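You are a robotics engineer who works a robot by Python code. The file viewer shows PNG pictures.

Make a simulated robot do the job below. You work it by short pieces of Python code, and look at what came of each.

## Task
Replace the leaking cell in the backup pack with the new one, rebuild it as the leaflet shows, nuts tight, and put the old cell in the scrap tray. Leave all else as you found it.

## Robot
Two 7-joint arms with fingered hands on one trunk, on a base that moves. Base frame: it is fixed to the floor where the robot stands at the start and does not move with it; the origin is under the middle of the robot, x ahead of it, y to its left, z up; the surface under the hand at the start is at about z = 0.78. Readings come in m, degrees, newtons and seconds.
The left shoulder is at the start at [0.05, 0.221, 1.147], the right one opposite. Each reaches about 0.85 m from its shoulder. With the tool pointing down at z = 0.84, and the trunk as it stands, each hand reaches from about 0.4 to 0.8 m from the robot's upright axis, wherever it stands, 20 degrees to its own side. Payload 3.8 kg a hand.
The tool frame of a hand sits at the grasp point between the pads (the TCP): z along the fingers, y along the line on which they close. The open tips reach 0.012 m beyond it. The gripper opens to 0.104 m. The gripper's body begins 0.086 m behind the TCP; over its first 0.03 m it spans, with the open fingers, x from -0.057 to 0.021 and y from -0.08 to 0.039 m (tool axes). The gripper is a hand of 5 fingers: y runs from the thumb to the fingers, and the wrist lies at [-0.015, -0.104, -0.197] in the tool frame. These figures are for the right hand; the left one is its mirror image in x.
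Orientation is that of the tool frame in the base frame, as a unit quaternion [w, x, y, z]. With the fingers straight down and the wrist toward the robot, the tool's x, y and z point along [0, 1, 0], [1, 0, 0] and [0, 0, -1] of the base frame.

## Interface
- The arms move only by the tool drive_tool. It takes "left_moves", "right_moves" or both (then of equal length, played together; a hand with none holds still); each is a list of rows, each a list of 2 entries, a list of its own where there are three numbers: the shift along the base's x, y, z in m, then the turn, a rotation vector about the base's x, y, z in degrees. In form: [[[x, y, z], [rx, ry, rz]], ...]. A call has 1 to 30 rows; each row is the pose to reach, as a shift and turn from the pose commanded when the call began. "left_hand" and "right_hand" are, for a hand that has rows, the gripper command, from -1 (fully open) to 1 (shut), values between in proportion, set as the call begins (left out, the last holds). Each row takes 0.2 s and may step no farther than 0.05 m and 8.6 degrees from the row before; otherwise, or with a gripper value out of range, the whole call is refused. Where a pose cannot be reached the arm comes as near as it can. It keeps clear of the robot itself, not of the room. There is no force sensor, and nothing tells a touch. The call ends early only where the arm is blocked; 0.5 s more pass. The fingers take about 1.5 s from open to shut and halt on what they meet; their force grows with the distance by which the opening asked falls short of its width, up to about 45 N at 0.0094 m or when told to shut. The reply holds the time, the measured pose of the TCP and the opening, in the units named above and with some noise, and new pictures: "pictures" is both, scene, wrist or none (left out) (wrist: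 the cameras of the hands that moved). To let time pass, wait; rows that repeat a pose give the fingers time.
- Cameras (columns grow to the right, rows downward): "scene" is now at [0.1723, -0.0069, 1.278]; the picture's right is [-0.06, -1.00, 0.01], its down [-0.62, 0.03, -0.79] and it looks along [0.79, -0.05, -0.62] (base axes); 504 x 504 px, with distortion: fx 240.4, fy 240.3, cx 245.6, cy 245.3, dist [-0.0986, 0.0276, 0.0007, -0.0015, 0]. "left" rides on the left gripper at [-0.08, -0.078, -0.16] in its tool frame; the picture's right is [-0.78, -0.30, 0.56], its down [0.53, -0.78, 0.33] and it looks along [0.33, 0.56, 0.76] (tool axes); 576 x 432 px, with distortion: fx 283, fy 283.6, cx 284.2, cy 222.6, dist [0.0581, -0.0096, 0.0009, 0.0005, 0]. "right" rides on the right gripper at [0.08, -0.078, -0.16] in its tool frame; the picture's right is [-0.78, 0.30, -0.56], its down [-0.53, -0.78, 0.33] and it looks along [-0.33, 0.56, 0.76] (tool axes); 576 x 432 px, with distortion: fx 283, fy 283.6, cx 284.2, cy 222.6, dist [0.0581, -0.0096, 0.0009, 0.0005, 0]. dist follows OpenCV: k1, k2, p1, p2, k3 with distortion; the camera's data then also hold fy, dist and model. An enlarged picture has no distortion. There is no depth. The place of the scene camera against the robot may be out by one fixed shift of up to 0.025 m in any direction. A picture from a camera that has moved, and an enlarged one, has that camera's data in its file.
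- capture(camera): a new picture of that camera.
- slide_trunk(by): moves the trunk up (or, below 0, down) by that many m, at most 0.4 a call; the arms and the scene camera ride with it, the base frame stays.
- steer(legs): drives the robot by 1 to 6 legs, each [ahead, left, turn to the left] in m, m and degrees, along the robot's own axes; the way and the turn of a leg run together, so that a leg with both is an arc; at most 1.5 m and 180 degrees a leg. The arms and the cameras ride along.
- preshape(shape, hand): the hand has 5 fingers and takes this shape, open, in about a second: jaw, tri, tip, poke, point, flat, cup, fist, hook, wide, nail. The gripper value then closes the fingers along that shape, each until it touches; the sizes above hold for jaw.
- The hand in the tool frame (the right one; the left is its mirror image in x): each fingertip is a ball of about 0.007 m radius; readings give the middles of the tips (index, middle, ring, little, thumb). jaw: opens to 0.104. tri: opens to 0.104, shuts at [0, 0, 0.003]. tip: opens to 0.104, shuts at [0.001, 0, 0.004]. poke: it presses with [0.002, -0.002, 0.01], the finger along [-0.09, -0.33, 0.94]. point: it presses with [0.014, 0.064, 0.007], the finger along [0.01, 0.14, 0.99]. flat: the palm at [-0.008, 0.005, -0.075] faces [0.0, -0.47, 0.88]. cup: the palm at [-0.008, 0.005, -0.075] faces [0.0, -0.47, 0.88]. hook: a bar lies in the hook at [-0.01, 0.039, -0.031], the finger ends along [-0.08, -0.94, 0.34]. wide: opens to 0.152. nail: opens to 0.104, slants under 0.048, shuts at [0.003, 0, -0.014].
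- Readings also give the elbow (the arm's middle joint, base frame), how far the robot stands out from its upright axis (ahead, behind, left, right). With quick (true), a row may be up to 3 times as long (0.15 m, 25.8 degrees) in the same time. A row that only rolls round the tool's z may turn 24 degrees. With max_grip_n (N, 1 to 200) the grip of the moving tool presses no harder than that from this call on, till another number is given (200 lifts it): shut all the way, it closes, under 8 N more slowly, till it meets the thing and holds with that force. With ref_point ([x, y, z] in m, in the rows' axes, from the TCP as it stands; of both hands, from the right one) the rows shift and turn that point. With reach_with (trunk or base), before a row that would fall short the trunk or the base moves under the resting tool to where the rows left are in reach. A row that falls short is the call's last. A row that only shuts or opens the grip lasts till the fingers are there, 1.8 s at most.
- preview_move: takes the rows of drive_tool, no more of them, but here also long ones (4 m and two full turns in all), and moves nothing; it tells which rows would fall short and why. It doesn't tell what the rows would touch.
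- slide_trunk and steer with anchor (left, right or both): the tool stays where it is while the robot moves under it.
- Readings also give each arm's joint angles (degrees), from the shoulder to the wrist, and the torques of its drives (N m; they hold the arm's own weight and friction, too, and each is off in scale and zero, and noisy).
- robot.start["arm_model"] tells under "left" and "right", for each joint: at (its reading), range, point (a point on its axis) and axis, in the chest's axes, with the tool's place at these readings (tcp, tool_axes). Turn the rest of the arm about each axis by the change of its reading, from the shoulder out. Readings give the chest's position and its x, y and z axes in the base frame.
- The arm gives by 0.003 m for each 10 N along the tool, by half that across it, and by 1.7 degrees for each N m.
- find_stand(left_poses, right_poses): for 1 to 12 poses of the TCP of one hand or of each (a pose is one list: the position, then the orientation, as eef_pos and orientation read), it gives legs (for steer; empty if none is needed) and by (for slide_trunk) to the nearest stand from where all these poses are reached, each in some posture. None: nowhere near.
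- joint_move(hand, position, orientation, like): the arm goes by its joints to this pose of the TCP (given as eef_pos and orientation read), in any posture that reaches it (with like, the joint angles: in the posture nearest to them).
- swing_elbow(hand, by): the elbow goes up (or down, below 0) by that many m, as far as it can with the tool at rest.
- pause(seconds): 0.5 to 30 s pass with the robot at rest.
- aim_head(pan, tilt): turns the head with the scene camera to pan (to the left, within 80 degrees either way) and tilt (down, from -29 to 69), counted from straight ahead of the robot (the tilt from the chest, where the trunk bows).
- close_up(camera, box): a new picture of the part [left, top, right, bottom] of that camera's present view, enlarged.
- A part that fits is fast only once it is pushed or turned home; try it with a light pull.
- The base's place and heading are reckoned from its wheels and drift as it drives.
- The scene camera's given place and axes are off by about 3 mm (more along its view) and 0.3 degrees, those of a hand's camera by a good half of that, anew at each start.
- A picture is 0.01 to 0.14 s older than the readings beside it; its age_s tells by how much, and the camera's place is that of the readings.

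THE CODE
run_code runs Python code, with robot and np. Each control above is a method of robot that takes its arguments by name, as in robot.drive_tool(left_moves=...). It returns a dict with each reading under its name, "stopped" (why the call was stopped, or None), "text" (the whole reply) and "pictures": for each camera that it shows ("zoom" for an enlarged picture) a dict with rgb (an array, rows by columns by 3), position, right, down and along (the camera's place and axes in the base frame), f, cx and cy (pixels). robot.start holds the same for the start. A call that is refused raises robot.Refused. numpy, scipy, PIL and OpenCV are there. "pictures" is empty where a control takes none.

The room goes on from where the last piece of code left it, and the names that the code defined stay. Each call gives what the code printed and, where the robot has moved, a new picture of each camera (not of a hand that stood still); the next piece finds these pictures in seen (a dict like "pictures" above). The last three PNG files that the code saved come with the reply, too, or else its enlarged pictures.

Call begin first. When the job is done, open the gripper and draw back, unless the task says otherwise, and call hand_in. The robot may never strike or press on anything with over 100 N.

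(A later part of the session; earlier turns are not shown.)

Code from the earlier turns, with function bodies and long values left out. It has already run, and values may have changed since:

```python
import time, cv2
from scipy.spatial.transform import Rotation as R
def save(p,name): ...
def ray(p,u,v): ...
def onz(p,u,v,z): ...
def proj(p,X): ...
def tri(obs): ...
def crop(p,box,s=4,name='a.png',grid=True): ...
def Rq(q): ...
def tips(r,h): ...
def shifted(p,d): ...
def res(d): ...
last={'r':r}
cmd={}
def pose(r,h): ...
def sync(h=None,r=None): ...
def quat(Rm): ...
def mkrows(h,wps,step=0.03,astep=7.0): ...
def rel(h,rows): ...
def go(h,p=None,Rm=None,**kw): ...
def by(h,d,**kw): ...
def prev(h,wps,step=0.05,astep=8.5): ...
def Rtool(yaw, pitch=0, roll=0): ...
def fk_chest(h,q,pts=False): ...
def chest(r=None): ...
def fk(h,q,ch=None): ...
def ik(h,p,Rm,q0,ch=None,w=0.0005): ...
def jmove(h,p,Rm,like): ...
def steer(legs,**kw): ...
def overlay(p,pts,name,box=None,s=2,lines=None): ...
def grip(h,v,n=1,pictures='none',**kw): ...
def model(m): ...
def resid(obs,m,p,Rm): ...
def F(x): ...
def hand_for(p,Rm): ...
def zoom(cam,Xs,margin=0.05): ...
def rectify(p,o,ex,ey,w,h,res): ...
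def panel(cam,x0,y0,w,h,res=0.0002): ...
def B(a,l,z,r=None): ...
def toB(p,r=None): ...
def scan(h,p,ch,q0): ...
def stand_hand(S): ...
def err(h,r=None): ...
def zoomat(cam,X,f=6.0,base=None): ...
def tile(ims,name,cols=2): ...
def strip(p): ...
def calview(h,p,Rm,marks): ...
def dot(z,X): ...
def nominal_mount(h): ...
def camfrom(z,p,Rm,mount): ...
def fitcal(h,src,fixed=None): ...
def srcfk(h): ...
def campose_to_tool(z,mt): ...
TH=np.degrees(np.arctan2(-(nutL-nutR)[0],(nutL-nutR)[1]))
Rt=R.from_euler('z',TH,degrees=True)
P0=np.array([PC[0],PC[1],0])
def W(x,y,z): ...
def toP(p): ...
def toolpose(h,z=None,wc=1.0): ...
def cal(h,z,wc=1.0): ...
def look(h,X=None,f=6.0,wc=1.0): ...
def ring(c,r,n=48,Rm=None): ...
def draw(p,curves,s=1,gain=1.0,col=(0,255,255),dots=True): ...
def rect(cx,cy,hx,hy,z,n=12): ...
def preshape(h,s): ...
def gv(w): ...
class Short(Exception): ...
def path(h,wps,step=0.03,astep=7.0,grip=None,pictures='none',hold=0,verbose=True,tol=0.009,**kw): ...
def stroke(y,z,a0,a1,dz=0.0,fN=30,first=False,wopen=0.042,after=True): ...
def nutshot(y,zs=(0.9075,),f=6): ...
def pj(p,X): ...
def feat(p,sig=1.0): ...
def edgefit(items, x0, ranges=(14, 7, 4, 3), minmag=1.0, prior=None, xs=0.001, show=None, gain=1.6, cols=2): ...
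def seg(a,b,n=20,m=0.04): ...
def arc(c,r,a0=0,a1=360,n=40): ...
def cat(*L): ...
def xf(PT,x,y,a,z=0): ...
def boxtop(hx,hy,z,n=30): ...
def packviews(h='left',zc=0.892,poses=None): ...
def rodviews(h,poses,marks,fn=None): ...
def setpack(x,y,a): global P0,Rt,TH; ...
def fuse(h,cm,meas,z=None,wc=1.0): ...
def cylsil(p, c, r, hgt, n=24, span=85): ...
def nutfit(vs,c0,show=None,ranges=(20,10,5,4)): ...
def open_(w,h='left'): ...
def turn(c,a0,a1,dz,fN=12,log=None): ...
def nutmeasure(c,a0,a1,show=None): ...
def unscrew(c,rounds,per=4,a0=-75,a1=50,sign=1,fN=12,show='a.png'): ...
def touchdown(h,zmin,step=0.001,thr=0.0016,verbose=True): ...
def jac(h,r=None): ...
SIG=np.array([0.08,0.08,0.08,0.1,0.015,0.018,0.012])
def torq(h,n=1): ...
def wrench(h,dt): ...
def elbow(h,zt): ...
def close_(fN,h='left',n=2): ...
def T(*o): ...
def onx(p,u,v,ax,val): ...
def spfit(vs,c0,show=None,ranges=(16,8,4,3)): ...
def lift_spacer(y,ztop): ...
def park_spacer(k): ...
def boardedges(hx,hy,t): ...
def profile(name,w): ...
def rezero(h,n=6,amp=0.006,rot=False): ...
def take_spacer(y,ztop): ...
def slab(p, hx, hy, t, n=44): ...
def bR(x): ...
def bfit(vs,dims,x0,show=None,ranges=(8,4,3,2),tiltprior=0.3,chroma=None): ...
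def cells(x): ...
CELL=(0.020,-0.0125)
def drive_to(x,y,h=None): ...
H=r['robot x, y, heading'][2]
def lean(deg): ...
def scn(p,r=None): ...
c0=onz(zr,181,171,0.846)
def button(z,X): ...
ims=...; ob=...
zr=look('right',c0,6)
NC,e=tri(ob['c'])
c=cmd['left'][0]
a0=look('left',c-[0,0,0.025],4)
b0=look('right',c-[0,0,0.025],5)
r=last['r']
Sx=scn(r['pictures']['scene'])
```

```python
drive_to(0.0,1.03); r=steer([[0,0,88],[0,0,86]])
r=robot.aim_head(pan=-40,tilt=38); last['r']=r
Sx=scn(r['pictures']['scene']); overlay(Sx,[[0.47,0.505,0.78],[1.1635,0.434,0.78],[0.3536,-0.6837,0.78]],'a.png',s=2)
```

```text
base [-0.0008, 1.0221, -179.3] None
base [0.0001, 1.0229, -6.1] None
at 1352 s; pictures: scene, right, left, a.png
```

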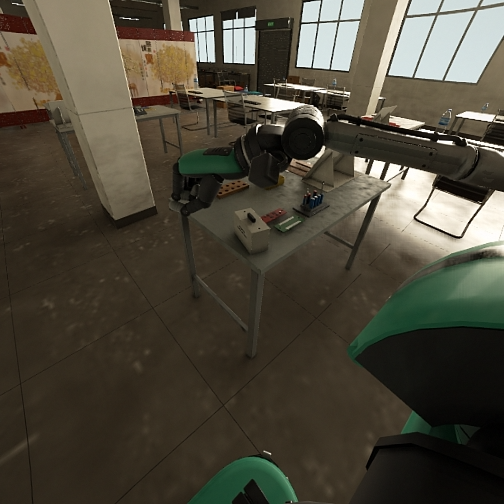

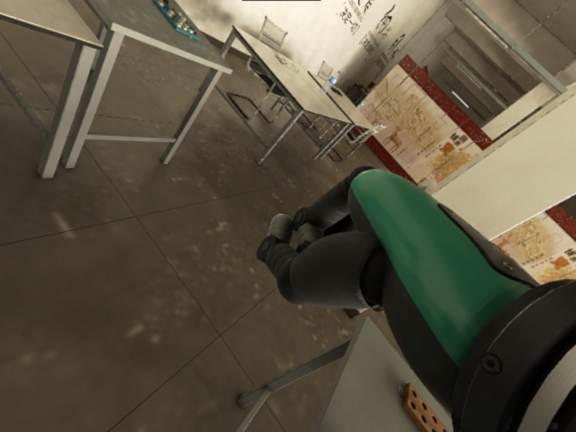

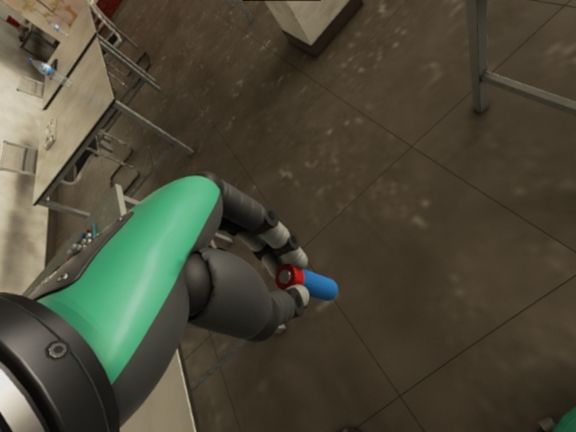

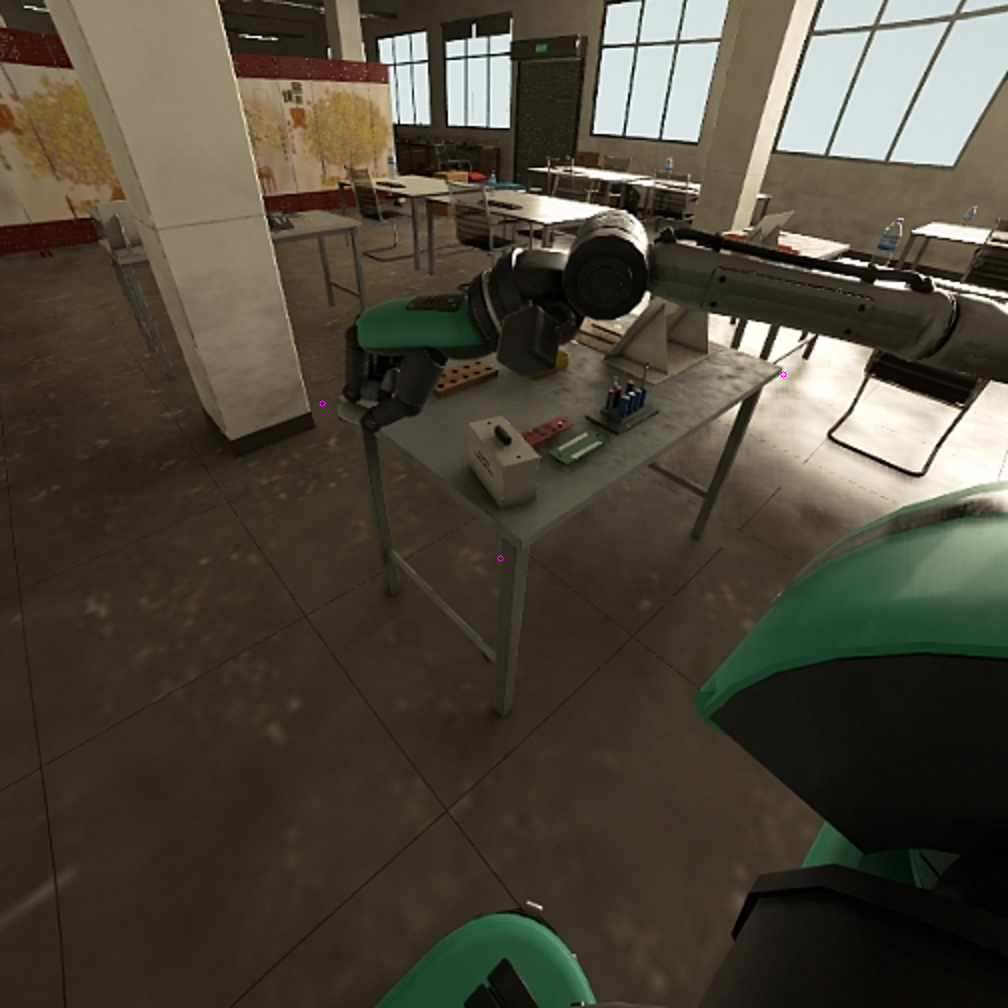

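```python
print(onz(Sx,526/2,541/2,0.78),onz(Sx,782/2,368/2,0.78))
r=robot.aim_head(pan=0,tilt=40); last['r']=r
drive_to(-0.02,-0.11)
Sx=scn(last['r']['pictures']['scene']); crop(Sx,(0,180,504,400),2,'a.png')
```

```text
[0.4633 0.4429 0.78  ] [ 0.3697 -0.7287  0.78  ]
base [-0.0278, -0.1162, -6.2] None
at 1360 s; pictures: scene, right, left, a.png
```

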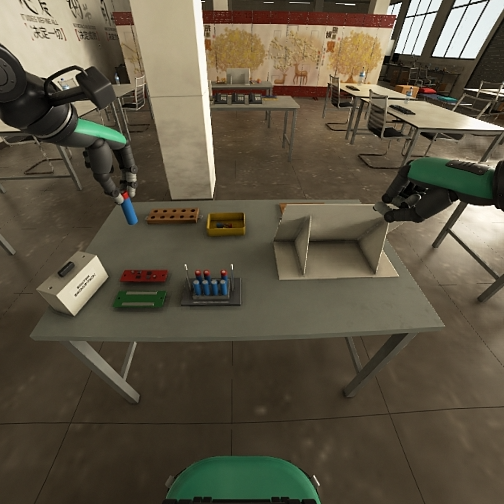

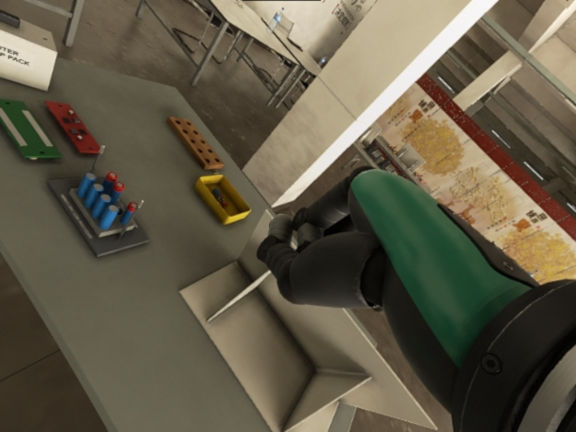

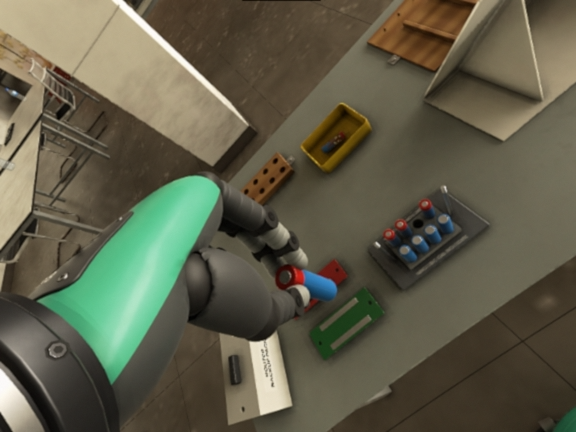

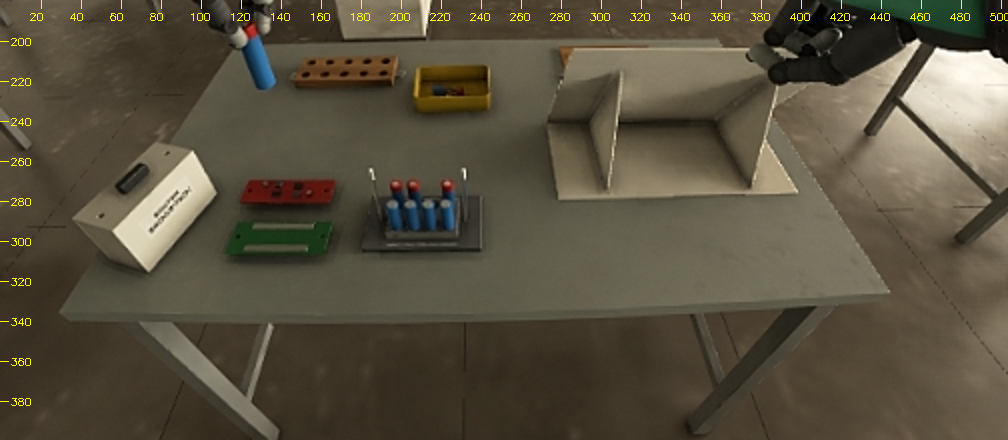

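```python
Lc=look('left'); Rc=look('right')
rl,e1=tri([(Lc,377,246),(Rc,103,147)]); rr,e2=tri([(Lc,444,188),(Rc,142,201)]); print(rl,rr,e1,e2)
c=(rl+rr)/2; th=np.degrees(np.arctan2(-(rl-rr)[0],(rl-rr)[1])); print(c,th, toB(c))
th=-4.7
tgt=c-R.from_euler('z',th,degrees=True).apply([0.4986,0.0895,0]); drive_to(tgt[0],tgt[1],th)
setpack(c[0],c[1],th); print(toB(P0))
r=go('left',W(0.0,0.12,1.02),Rtool(TH-35),step=0.015); elbow('left',1.15); rezero('left',6)
v1=look('left',W(0,0,0.83),2)
def packmodel(): return [rect(0,0,0.051,0.09,0.788),rect(0,0,0.034,0.053,0.803),ring(W(0,0.065,0.9062),0.002,12),ring(W(0,-0.065,0.9062),0.002,12),ring(W(*CELL,0.803),0.0097,24)]
tile([draw(v1,packmodel(),gain=1.4)],'a.png',1)
```

```text
[ 0.5799 -0.0179  0.9005] [ 0.5695 -0.1482  0.9014] [0.0019122778933354891, 0.0019122778933354935] [0.0006864629150008056, 0.0006864629150008673]
[ 0.5747 -0.0831  0.9009] -4.590083234904683 [0.5954 0.098  0.9009]
base [0.0735, -0.1321, -4.5] None
[0.4958 0.0882 0.    ]
left at P [0.0002 0.1194 1.0191] err mm [ 0.2 -0.6 -0.9] deg [-0.2  0.1  0. ] w 0.0083
rezero left [ 0.35 -0.19 -0.78] [-0.12 -0.01  0.01] sd [0.79 0.25 0.71]
at 1369 s; pictures: scene, right, left, a.png
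```

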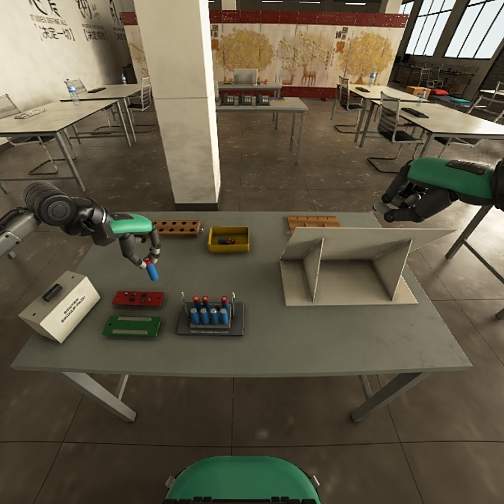

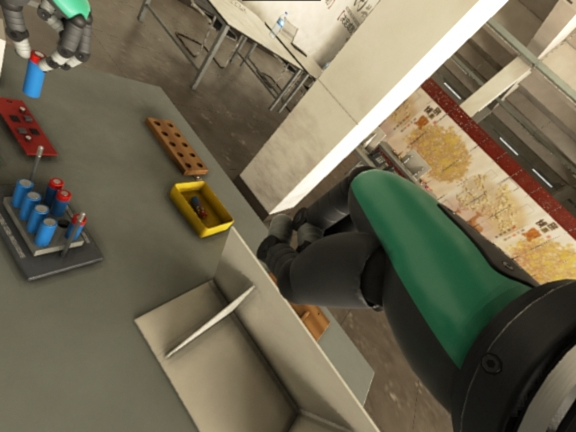

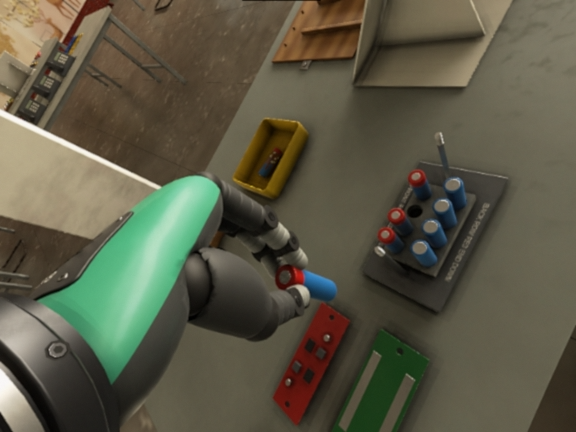

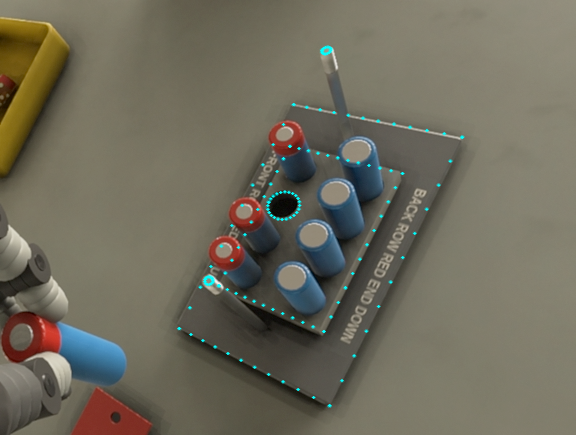

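```python
RMON=(W(-0.06,-0.21,0.885),Rtool(TH+62,35))
wp=[(W(-0.08,-0.24,1.03),Rtool(TH+55,30)),RMON]; print(prev('right',wp))
r=path('right',wp,step=0.02,astep=4); rezero('right',8,rot=True); print(r['right_joint angles'])
def rodsil(p,c,z0,z1,r=0.003,n=14):
    v=np.array(c[:2])-p['position'][:2]; v/=np.linalg.norm(v); s=np.array([-v[1],v[0]])*r
    return cat(seg(np.r_[c[:2]+s,z0],np.r_[c[:2]+s,z1],n),seg(np.r_[c[:2]-s,z1],np.r_[c[:2]-s,z0],n))
def rodviews2(h,poses):
    o=[]
    for p_,R_ in poses:
        if p_ is not None: go(h,p_,R_,verbose=False,hold=1)
        o.append([look(h,W(0,y,0.895),6) for y in (0.065,-0.065)])
    return o
def fitrods(views,z0=0.865,show='a.png'):
    out=[]
    for k,y in enumerate((0.065,-0.065)):
        items=[]
        for vv in views:
            v=vv[k]; items.append((v,(lambda x,v=v:rodsil(v,x,z0,0.888)),0))
        x,info=edgefit(items,W(0,y,0)[:2],ranges=(10,5,3,2),minmag=1.5); out.append(x); print('rod',k,np.round(toP(np.r_[x,0])*1e3,2)[:2],info)
    ims=[]
    for vv in views:
        for k in (0,1): ims.append(draw(vv[k],[rodsil(vv[k],out[k],z0,0.904)[0],ring(np.r_[out[k],0.906],0.002,16)],gain=1.3)[60:380,130:450])
    tile(ims,show,4); return out
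vs=rodviews2('left',[(W(0.02,0.10,1.0),Rtool(TH-55)),(W(0.07,0.10,1.0),Rtool(TH-15)),(W(0.07,0.02,1.0),Rtool(TH+25))])+rodviews2('right',[(None,None)])
ro=fitrods(vs)
```

```text
every row is in reach
right fingertips at the last pose, as now bent (base frame): [[0.474, -0.316, 0.93], [0.485, -0.325, 0.929], [0.495, -0.338, 0.932], [0.504, -0.346, 0.934], [0.484, -0.274, 0.912]]
right at P [-0.0595 -0.2091  0.8853] err mm [0.6 0.8 0.3] deg [-0.2  0.2  0.1] w 0.0002
rezero right [ 0.41 -0.03  0.45] [-0.31  0.21  0.01] sd [0.44 0.48 0.54]
[18.8, 57.2, -48.1, 98.9, 139.0, -26.6, -95.4]
rod 0 [ 0.44 65.77] {'n': 52, 'inl': 49, 'rms': 0.41014732285860145}
rod 1 [  0.62 -64.99] {'n': 38, 'inl': 35, 'rms': 0.12084094916572925}
at 1382 s; pictures: scene, right, left, a.png
```

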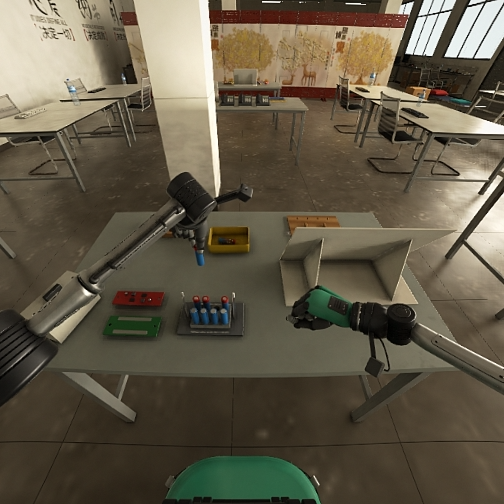

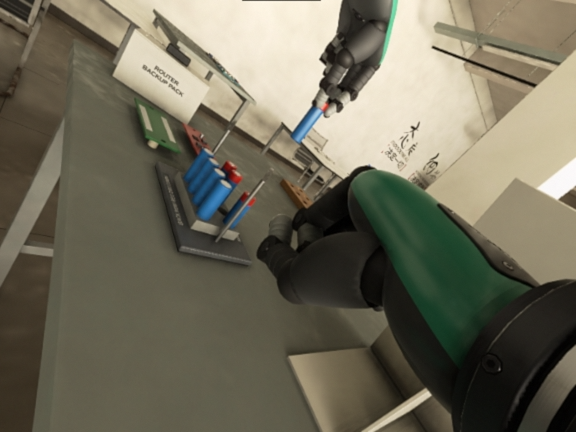

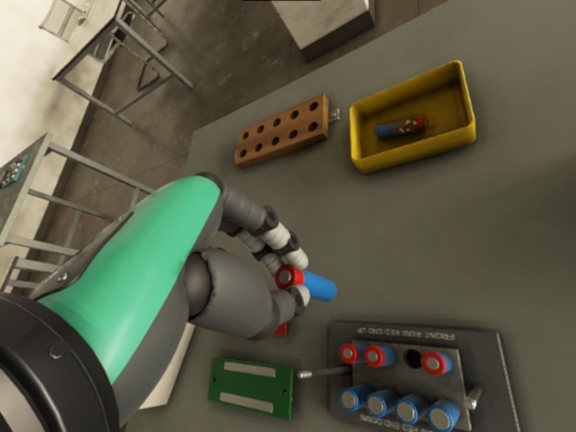

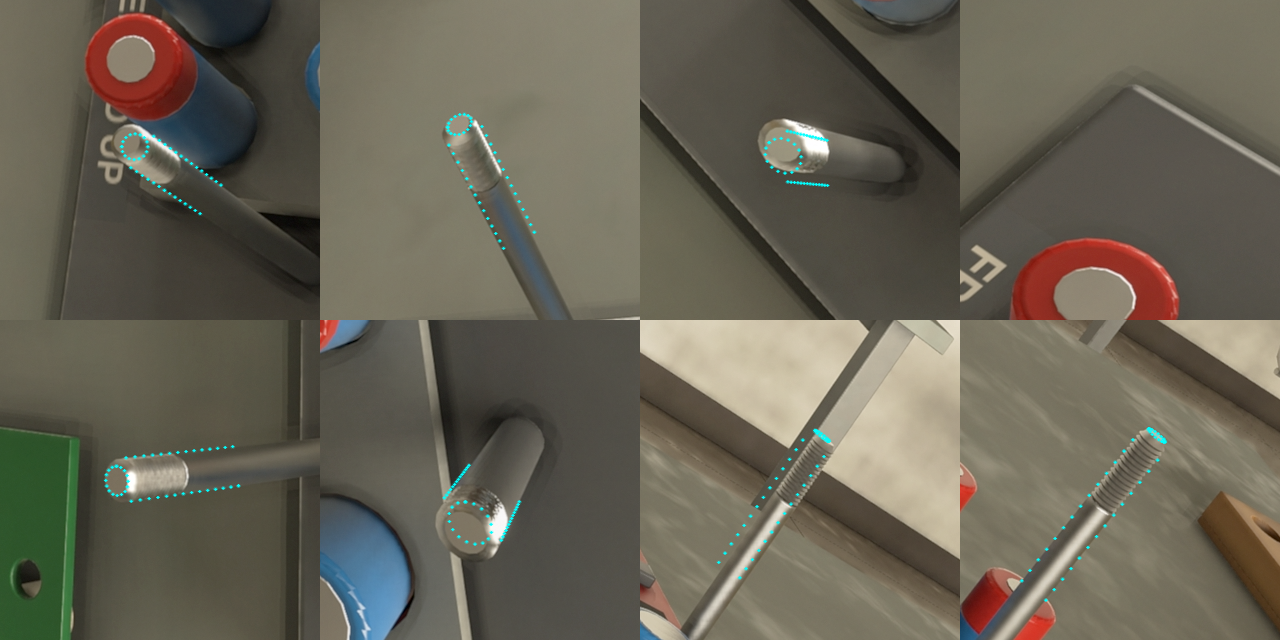

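```python
rl,e1=tri([(vs[0][0],262,204),(vs[1][0],273,208),(vs[2][0],247,221),(vs[3][0],314,177)])
rr,e2=tri([(vs[0][1],268,184),(vs[2][1],278,271),(vs[3][1],326,175)])
print(toP(rl)*1e3,np.round(np.array(e1)*1e3,2),toP(rr)*1e3,np.round(np.array(e2)*1e3,2))
hv=[look('left',W(*CELL,0.803),6)]
go('left',W(0.04,0.06,0.98),Rtool(TH-25),verbose=False,hold=1); hv.append(look('left',W(*CELL,0.803),6))
go('left',W(0.06,0.04,0.98),Rtool(TH-65),verbose=False,hold=1); hv.append(look('left',W(*CELL,0.803),6))
hv.append(look('right',W(*CELL,0.803),6))
x,info=edgefit([(v,lambda x:arc(x[:3],x[3],n=48),0) for v in hv],np.r_[W(*CELL,0.803),0.0097],ranges=(10,5,3,2),minmag=1.5,show='a.png',gain=1.8)
print(toP(x[:3])*1e3,x[3],info); SOCK=x[:3].copy()
```

```text
[  0.7574  65.3226 906.1933] [0.17 0.3  0.4  0.19] [  0.3337 -64.8723 906.1703] [0.38 0.57 0.32]
[ 20.5379 -12.7982 802.8793] 0.009559024609772673 {'n': 93, 'inl': 85, 'rms': 0.4557870933307909}
at 1386 s; pictures: scene, left, a.png
```

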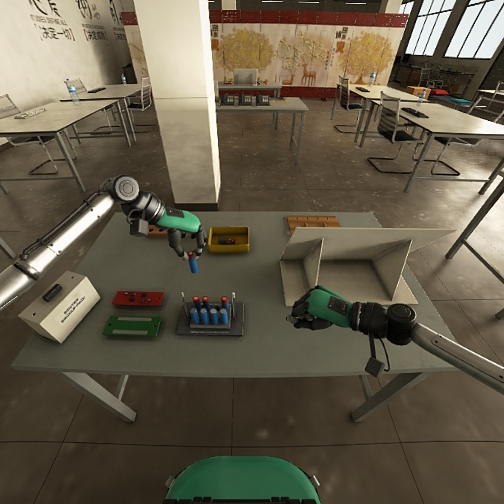

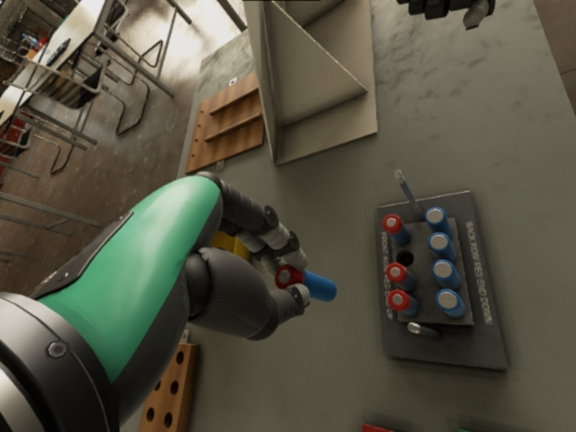

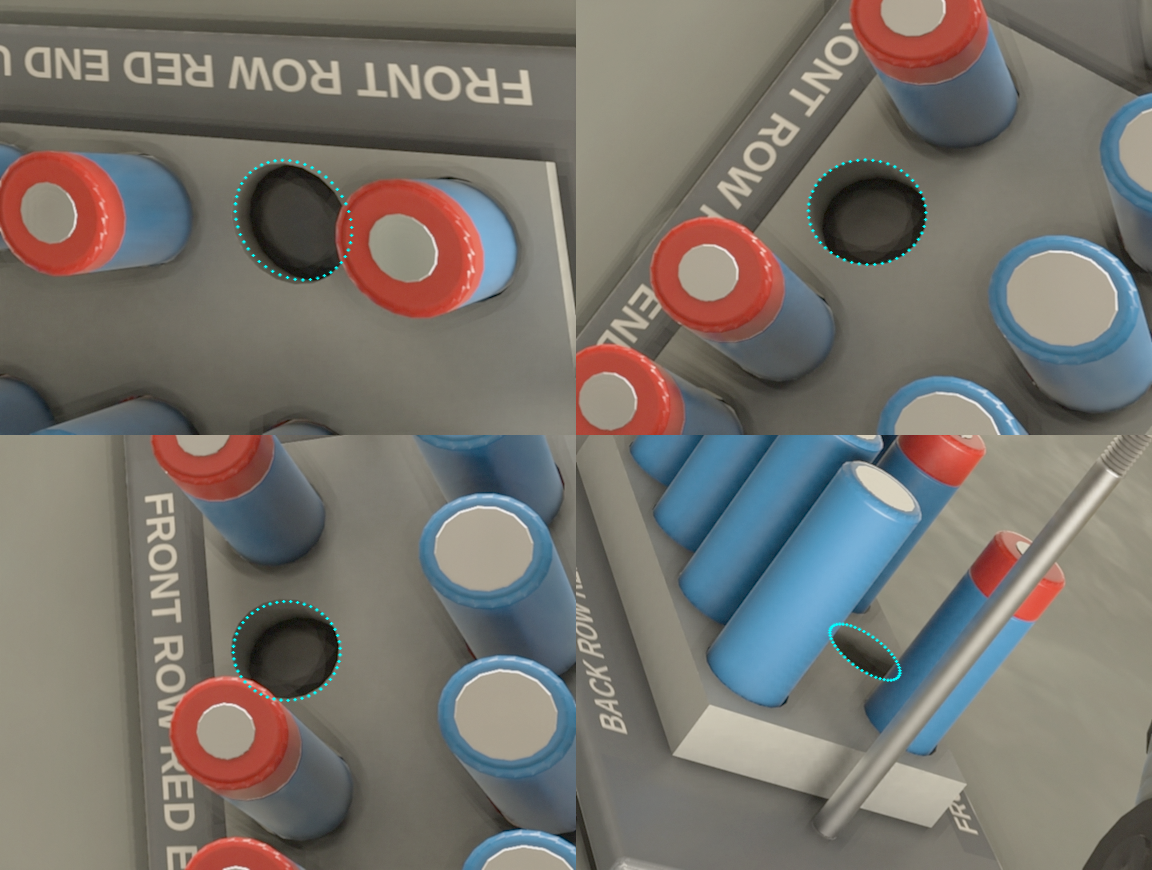

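```python
c=(rl+rr)/2; setpack(c[0],c[1],np.degrees(np.arctan2(-(rl-rr)[0],(rl-rr)[1]))); print(TH,toP(SOCK))
go('left',W(*CELL,0.98),Rtool(TH-4),verbose=False); go('left',W(*CELL,0.935),step=0.01,verbose=False); rezero('left',6)
def cellmodel(p,x,r=0.0091,L=0.065,za=0.003,zb=0.045):
    # x: bottom centre (3), lean along x and y (rad)
    a=np.array([x[3],x[4],1.]); a/=np.linalg.norm(a); b=np.array(x[:3]); v=b+a*L/2-p['position']
    s=np.cross(a,v); s/=np.linalg.norm(s); u=np.cross(s,a)
    k=np.sqrt(1-(r/(v@u))**2); sl=r*(k*s-np.sqrt(1-k*k)*u); sr=r*(-k*s-np.sqrt(1-k*k)*u)
    out=[seg(b+a*za+sl,b+a*zb+sl,24),seg(b+a*zb+sr,b+a*za+sr,24)]
    an=np.radians(np.linspace(-60,60,14)); sg=-1 if (p['position']-b)@a>0 else 1
    out.append((b+a*0.0003+(r-0.0005)*(sg*np.cos(an)[:,None]*u+np.sin(an)[:,None]*s),-sg*np.sin(an)[:,None]*u+np.cos(an)[:,None]*s))
    return cat(*out)
def blue(v):
    q=dict(v); f_=cv2.GaussianBlur(v['rgb'].astype(np.float32),(0,0),1.0); c_=(f_[...,2]-f_[...,0])/(f_.sum(2)+20)*150; q['_f1']=np.repeat(c_[...,None],3,2); return q
c=cmd['left'][0]; a0=look('left',c-[0,0,0.035],4.5); b0=look('right',c-[0,0,0.035],5.5)
x,info=edgefit([(blue(v),(lambda x,v=v:cellmodel(v,x)),0) for v in (a0,b0)],np.r_[c-[0,0,0.061],0,0],xs=[1e-3]*3+[1e-2]*2,ranges=(14,6,3,2),show='a.png',gain=1.3)
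print(np.round((x[:3]-a0['tool'][0])*1e3,2),np.degrees(x[3:]),info,toP(x[:3]))
```

```text
-4.88645532043198 [ 0.02   -0.013   0.8029]
rezero left [-0.24 -0.42  0.37] [ 0.24  0.01 -0.2 ] sd [0.31 0.29 0.6 ]
[  1.08   1.91 -64.27] [7.0889 5.3542] {'n': 49, 'inl': 46, 'rms': 0.3082532842811459} [ 0.0208 -0.0109  0.8707]
at 1393 s; pictures: scene, left, a.png
```

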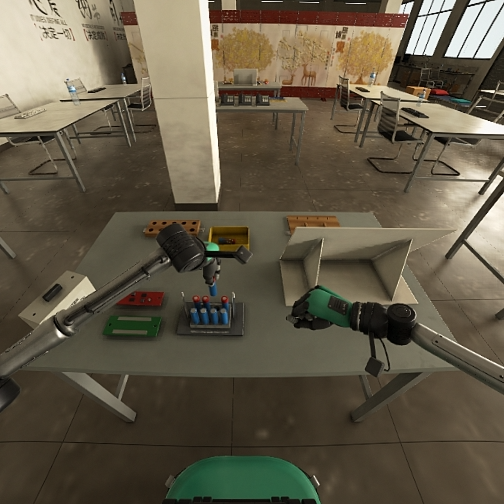

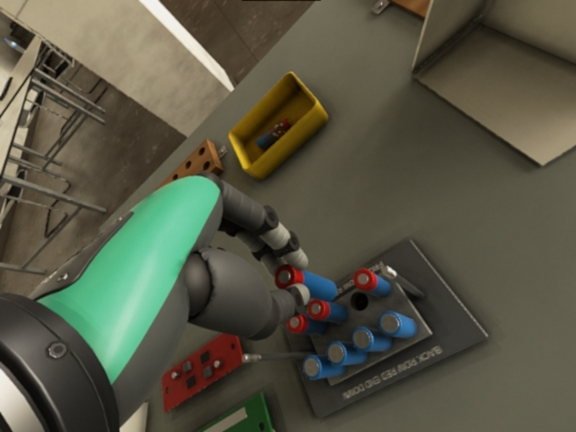

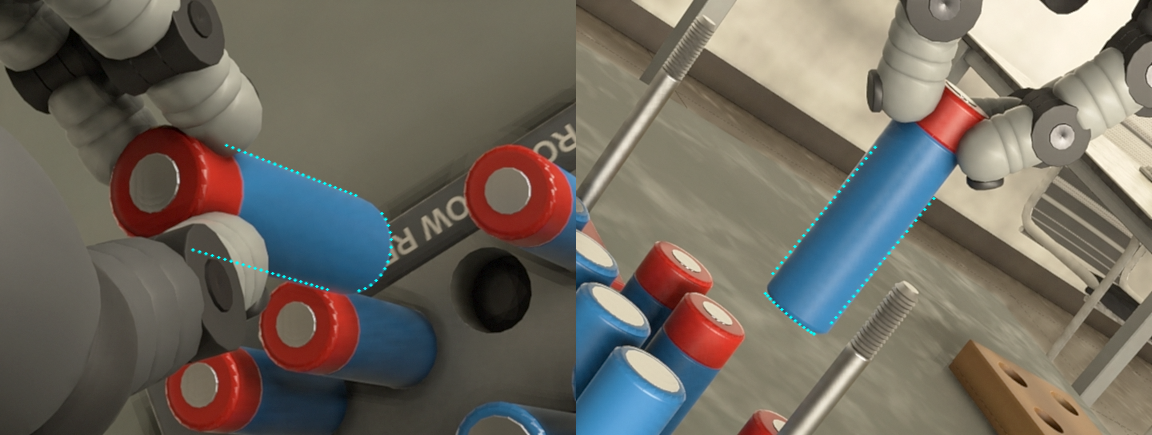

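```python
def cellfit(a0,b0,x0,show='a.png',ranges=(16,8,4,3)):
    bt=button(a0,np.array(x0[:3])+[0,0,0.065])
    def pr(x):
        a=np.array([x[3],x[4],1.]); a/=np.linalg.norm(a)
        return np.tile((pj(a0,x[:3]+a*0.065)[0]-bt[:2])*0.5,6) if bt else np.zeros(1)
    x,info=edgefit([(v,(lambda x,v=v:cellmodel(v,x)),0) for v in (a0,b0)],x0,xs=[1e-3]*3+[1e-2]*2,ranges=ranges,show=show,gain=1.3,prior=pr)
    print('bottom-TCP',np.round(Rt.inv().apply(x[:3]-a0['tool'][0])*1e3,2),'lean',np.round(np.degrees(x[3:]),2),info,'P',np.round(toP(x[:3])*1e3,2)); return x
x0=np.r_[c-[0,0,0.061],0,0]
tile([draw(v,[cellmodel(v,x0)[0]],gain=1.3) for v in (a0,b0)],'b.png')
x=cellfit(a0,b0,x0)
```

```text
bottom-TCP [  0.91   2.15 -63.41] lean [0.68 0.83] {'n': 73, 'inl': 58, 'rms': 0.30108353206802435} P [ 20.83 -10.79 871.61]
at 1393 s; pictures: b.png, a.png
```

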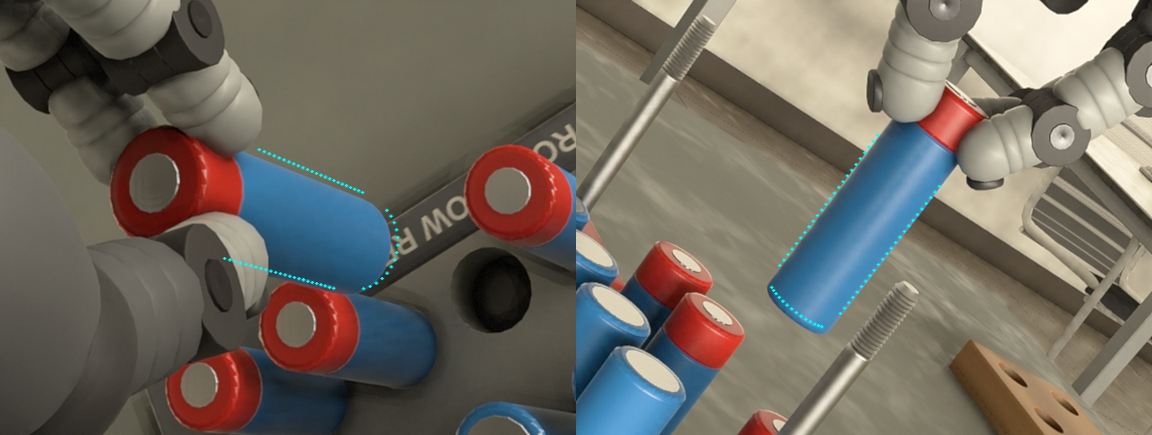

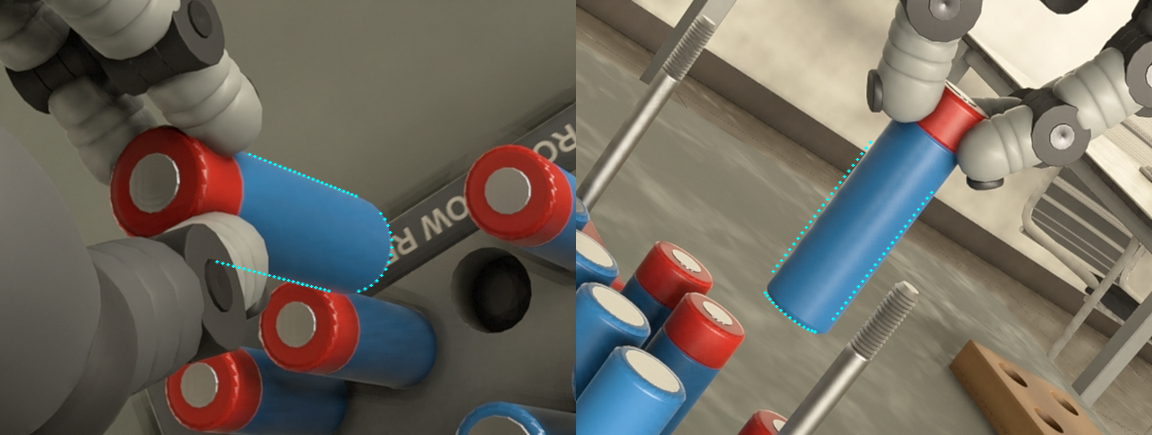

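```python
RZ=0.9062
def rawlook(h,X,f):
    z=look(h,X,f); return z
def rodtips(): return [W(0,0.065,RZ),W(0,-0.065,RZ)]
ims=[]
for X in rodtips():
    z=look('right',X,6); uv=pj(z,X)[0]; a=draw(z,[[X],rodsil(z,X,0.87,0.904,0.00275)[0]],s=3,gain=1.3); u,v=(uv*3).astype(int); ims.append(a[v-150:v+350,u-330:u+170]); print(uv)
tile(ims,'a.png'); print(pj(b0,np.array(rodtips())), np.round(err('right')*1e3,1),last['r']['chest position'])
```

```text
[290.1521 216.0744]
[290.1259 212.8381]
[[130.6395  15.0521]
 [334.1856 284.1396]] [ 0.1 -0.6  0.3] [0.0524, -0.1283, 1.2744]
at 1393 s; pictures: a.png
```

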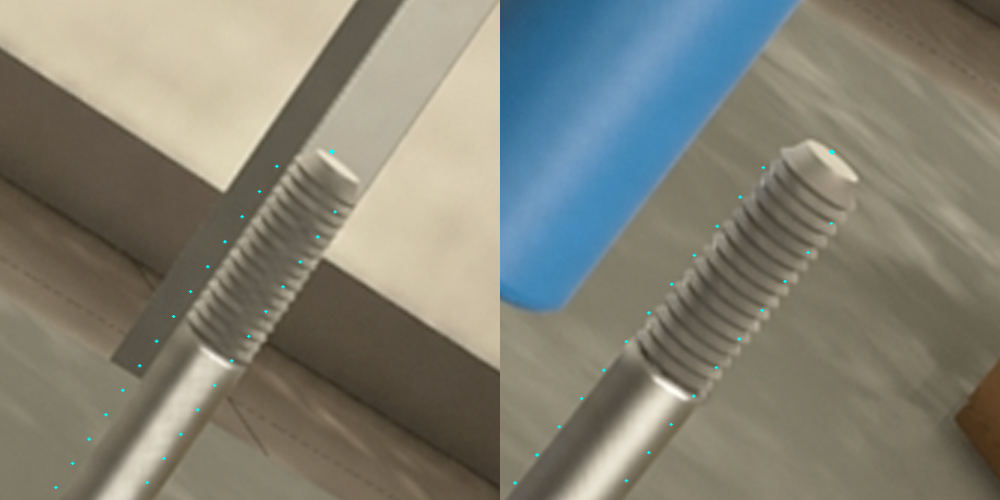

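```python
RCOR=np.array([1.2,3.8])/1720
_look=look
def look(h,X=None,f=6.0,wc=1.0):
    z=_look(h,X,f,wc)
    if h=='right': z['cx']+=RCOR[0]*z['f']; z['cy']+=RCOR[1]*z['f']
    return z
c=cmd['left'][0]; a0=look('left',c-[0,0,0.035],4.5); b0=look('right',c-[0,0,0.035],5.5)
x=cellfit(a0,b0,x,'b.png')
off=x[:3]-a0['tool'][0]
r=go('left',np.r_[SOCK[:2]-off[:2],0.925],step=0.005,verbose=False)
r=go('left',SOCK-off+[0,0,0.004],step=0.004,hold=1)
a1=look('left',SOCK+[0,0,0.012],6); b1=look('right',SOCK+[0,0,0.012],6); s1=zoomat('scene',SOCK+[0,0,0.02],6)
xx=np.r_[a1['tool'][0]+off,x[3:]]; print(toP(xx[:3]))
tile([draw(v,[ring(SOCK,0.00955),cellmodel(v,xx)[0]],gain=1.7) for v in (a1,b1)]+[draw(v,[],gain=1.9) for v in (a1,b1)],'a.png')
```

```text
bottom-TCP [  0.81   1.97 -62.79] lean [0.43 0.78] {'n': 100, 'inl': 81, 'rms': 0.46628220999356507} P [ 20.73 -10.97 872.23]
left at P [ 0.0206 -0.015   0.8692] err mm [ 1.4 -0.2 -0.5] deg [ 0.2  0.1 -0.2] w 0.0083
[ 0.0204 -0.0126  0.8065]
at 1397 s; pictures: scene, left, b.png, a.png
```

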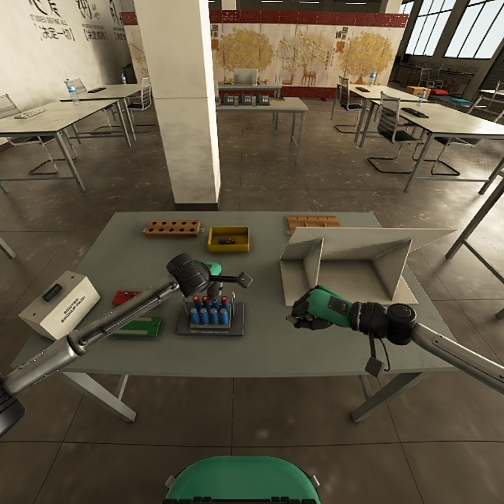

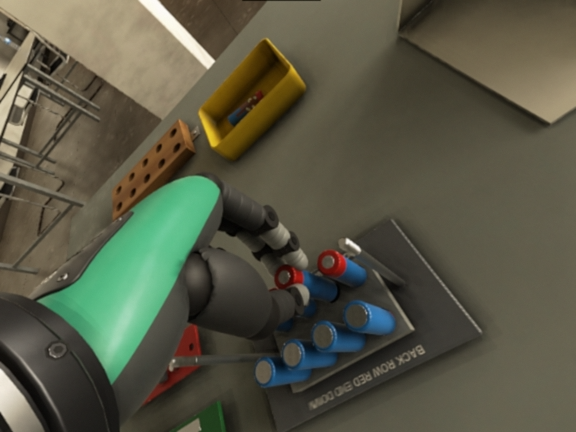

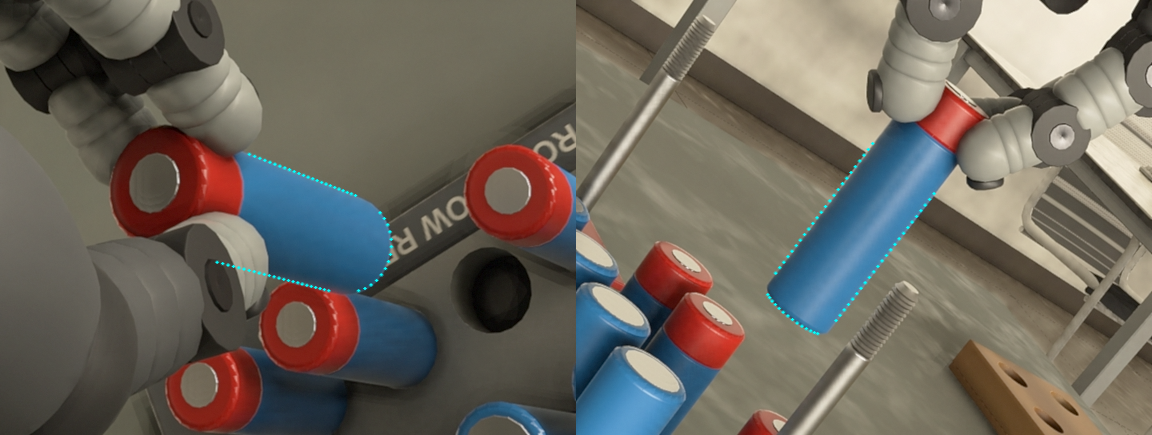

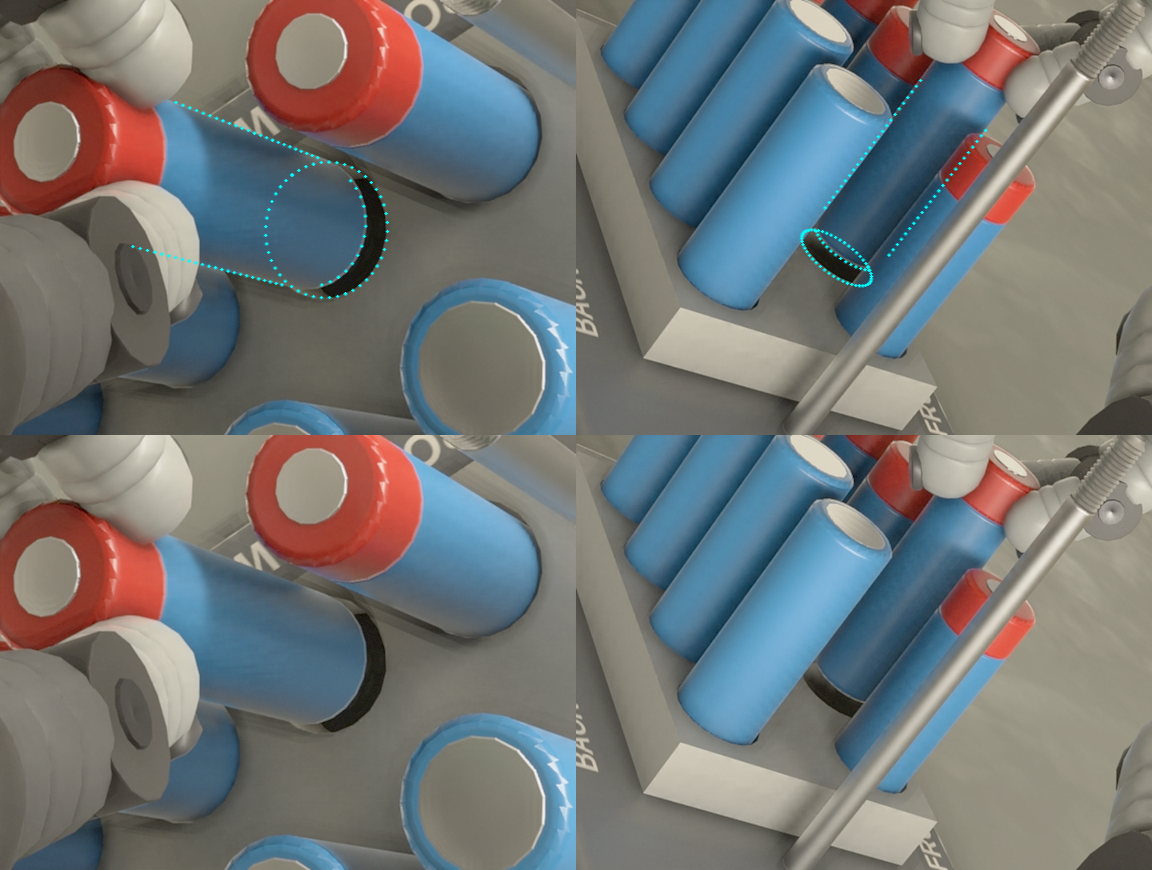

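```python
def descend(h,z1,step=0.002,thr=0.9,fine=0.001):
    by(h,[0,0,-0.0005],verbose=False); t0=torq(h,2); out=[]
    while cmd[h][0][2]>z1+1e-5:
        r=by(h,[0,0,-min(step,cmd[h][0][2]-z1)],step=fine,verbose=False); dt=torq(h)-t0; J=jac(h); fz=float(np.linalg.lstsq(J[:3].T/np.maximum(SIG,0.05)[:,None],dt/np.maximum(SIG,0.05),rcond=None)[0][2])
        out.append((round(float(cmd[h][0][2])*1e3,1),round(float(err(h)[2])*1e3,1),round(fz,1)))
        if fz<-thr*3: print('force stop'); break
    print(out); return out
o=descend('left',0.860)
a2=look('left',SOCK+[0,0,0.012],6); b2=look('right',SOCK+[0,0,0.012],6); xx=np.r_[a2['tool'][0]+off,x[3:]]
tile([draw(v,[cellmodel(v,xx)[0]],gain=1.7) for v in (a2,b2)],'a.png')
```

```text
[(867.2, 1.5, 0.3), (865.2, -0.9, -0.3), (863.2, -0.2, 0.2), (861.2, -0.5, 0.7), (860.0, 0.4, -0.9)]
at 1401 s; pictures: scene, left, a.png
```

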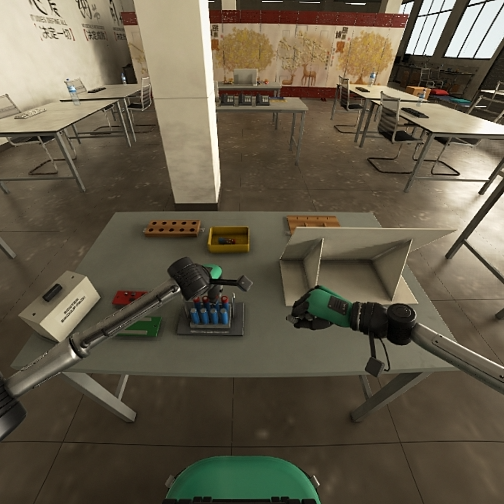

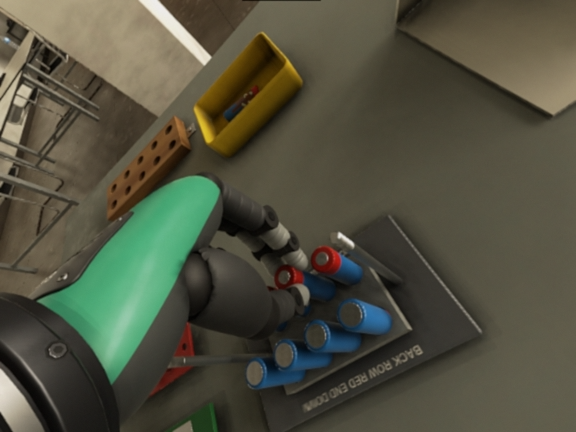

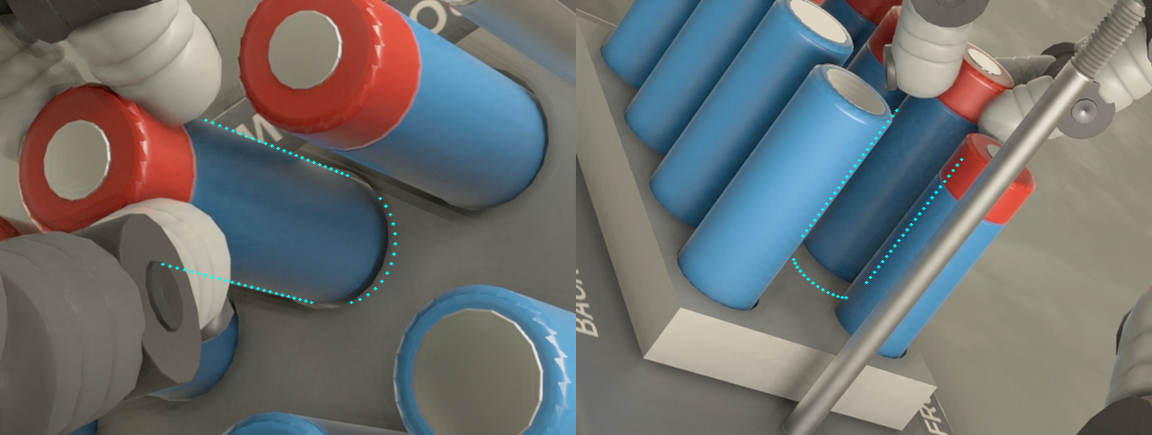

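```python
o=descend('left',0.850,step=0.0015)
by('left',[0.001,0.001,0.001],verbose=False); open_(0.025)
r=by('left',[0,0,0.03],step=0.004)
r=go('left',W(0.02,0.03,0.94),Rtool(TH-25),hold=1)
a2=look('left',W(0.02,0,0.85),3.6); b2=look('right',W(0.0,0,0.845),4.5)
cc=[ring(W(sx*0.02,k*0.025,0.8545),0.009,30) for sx in (1,-1) for k in (-1.5,-0.5,0.5,1.5)]
tile([draw(v,cc,gain=1.4) for v in (a2,b2)],'a.png')
```

```text
force stop
[(858.0, 0.8, 0.8), (856.5, -0.3, -0.9), (855.0, 0.7, -0.8), (853.5, -0.3, -1.0), (852.0, 0.4, -0.8), (850.5, 1.7, -2.4), (850.0, 1.9, -4.6)]
left at P [ 0.0204 -0.014   0.8818] err mm [ 0.3 -0.2  0.8] deg [ 0.2  0.1 -0.2] w 0.0274
left at P [0.0197 0.0312 0.9396] err mm [-0.2  1.2 -0.4] deg [ 0.2 -0.  -0.1] w 0.0275
at 1411 s; pictures: scene, left, a.png
```

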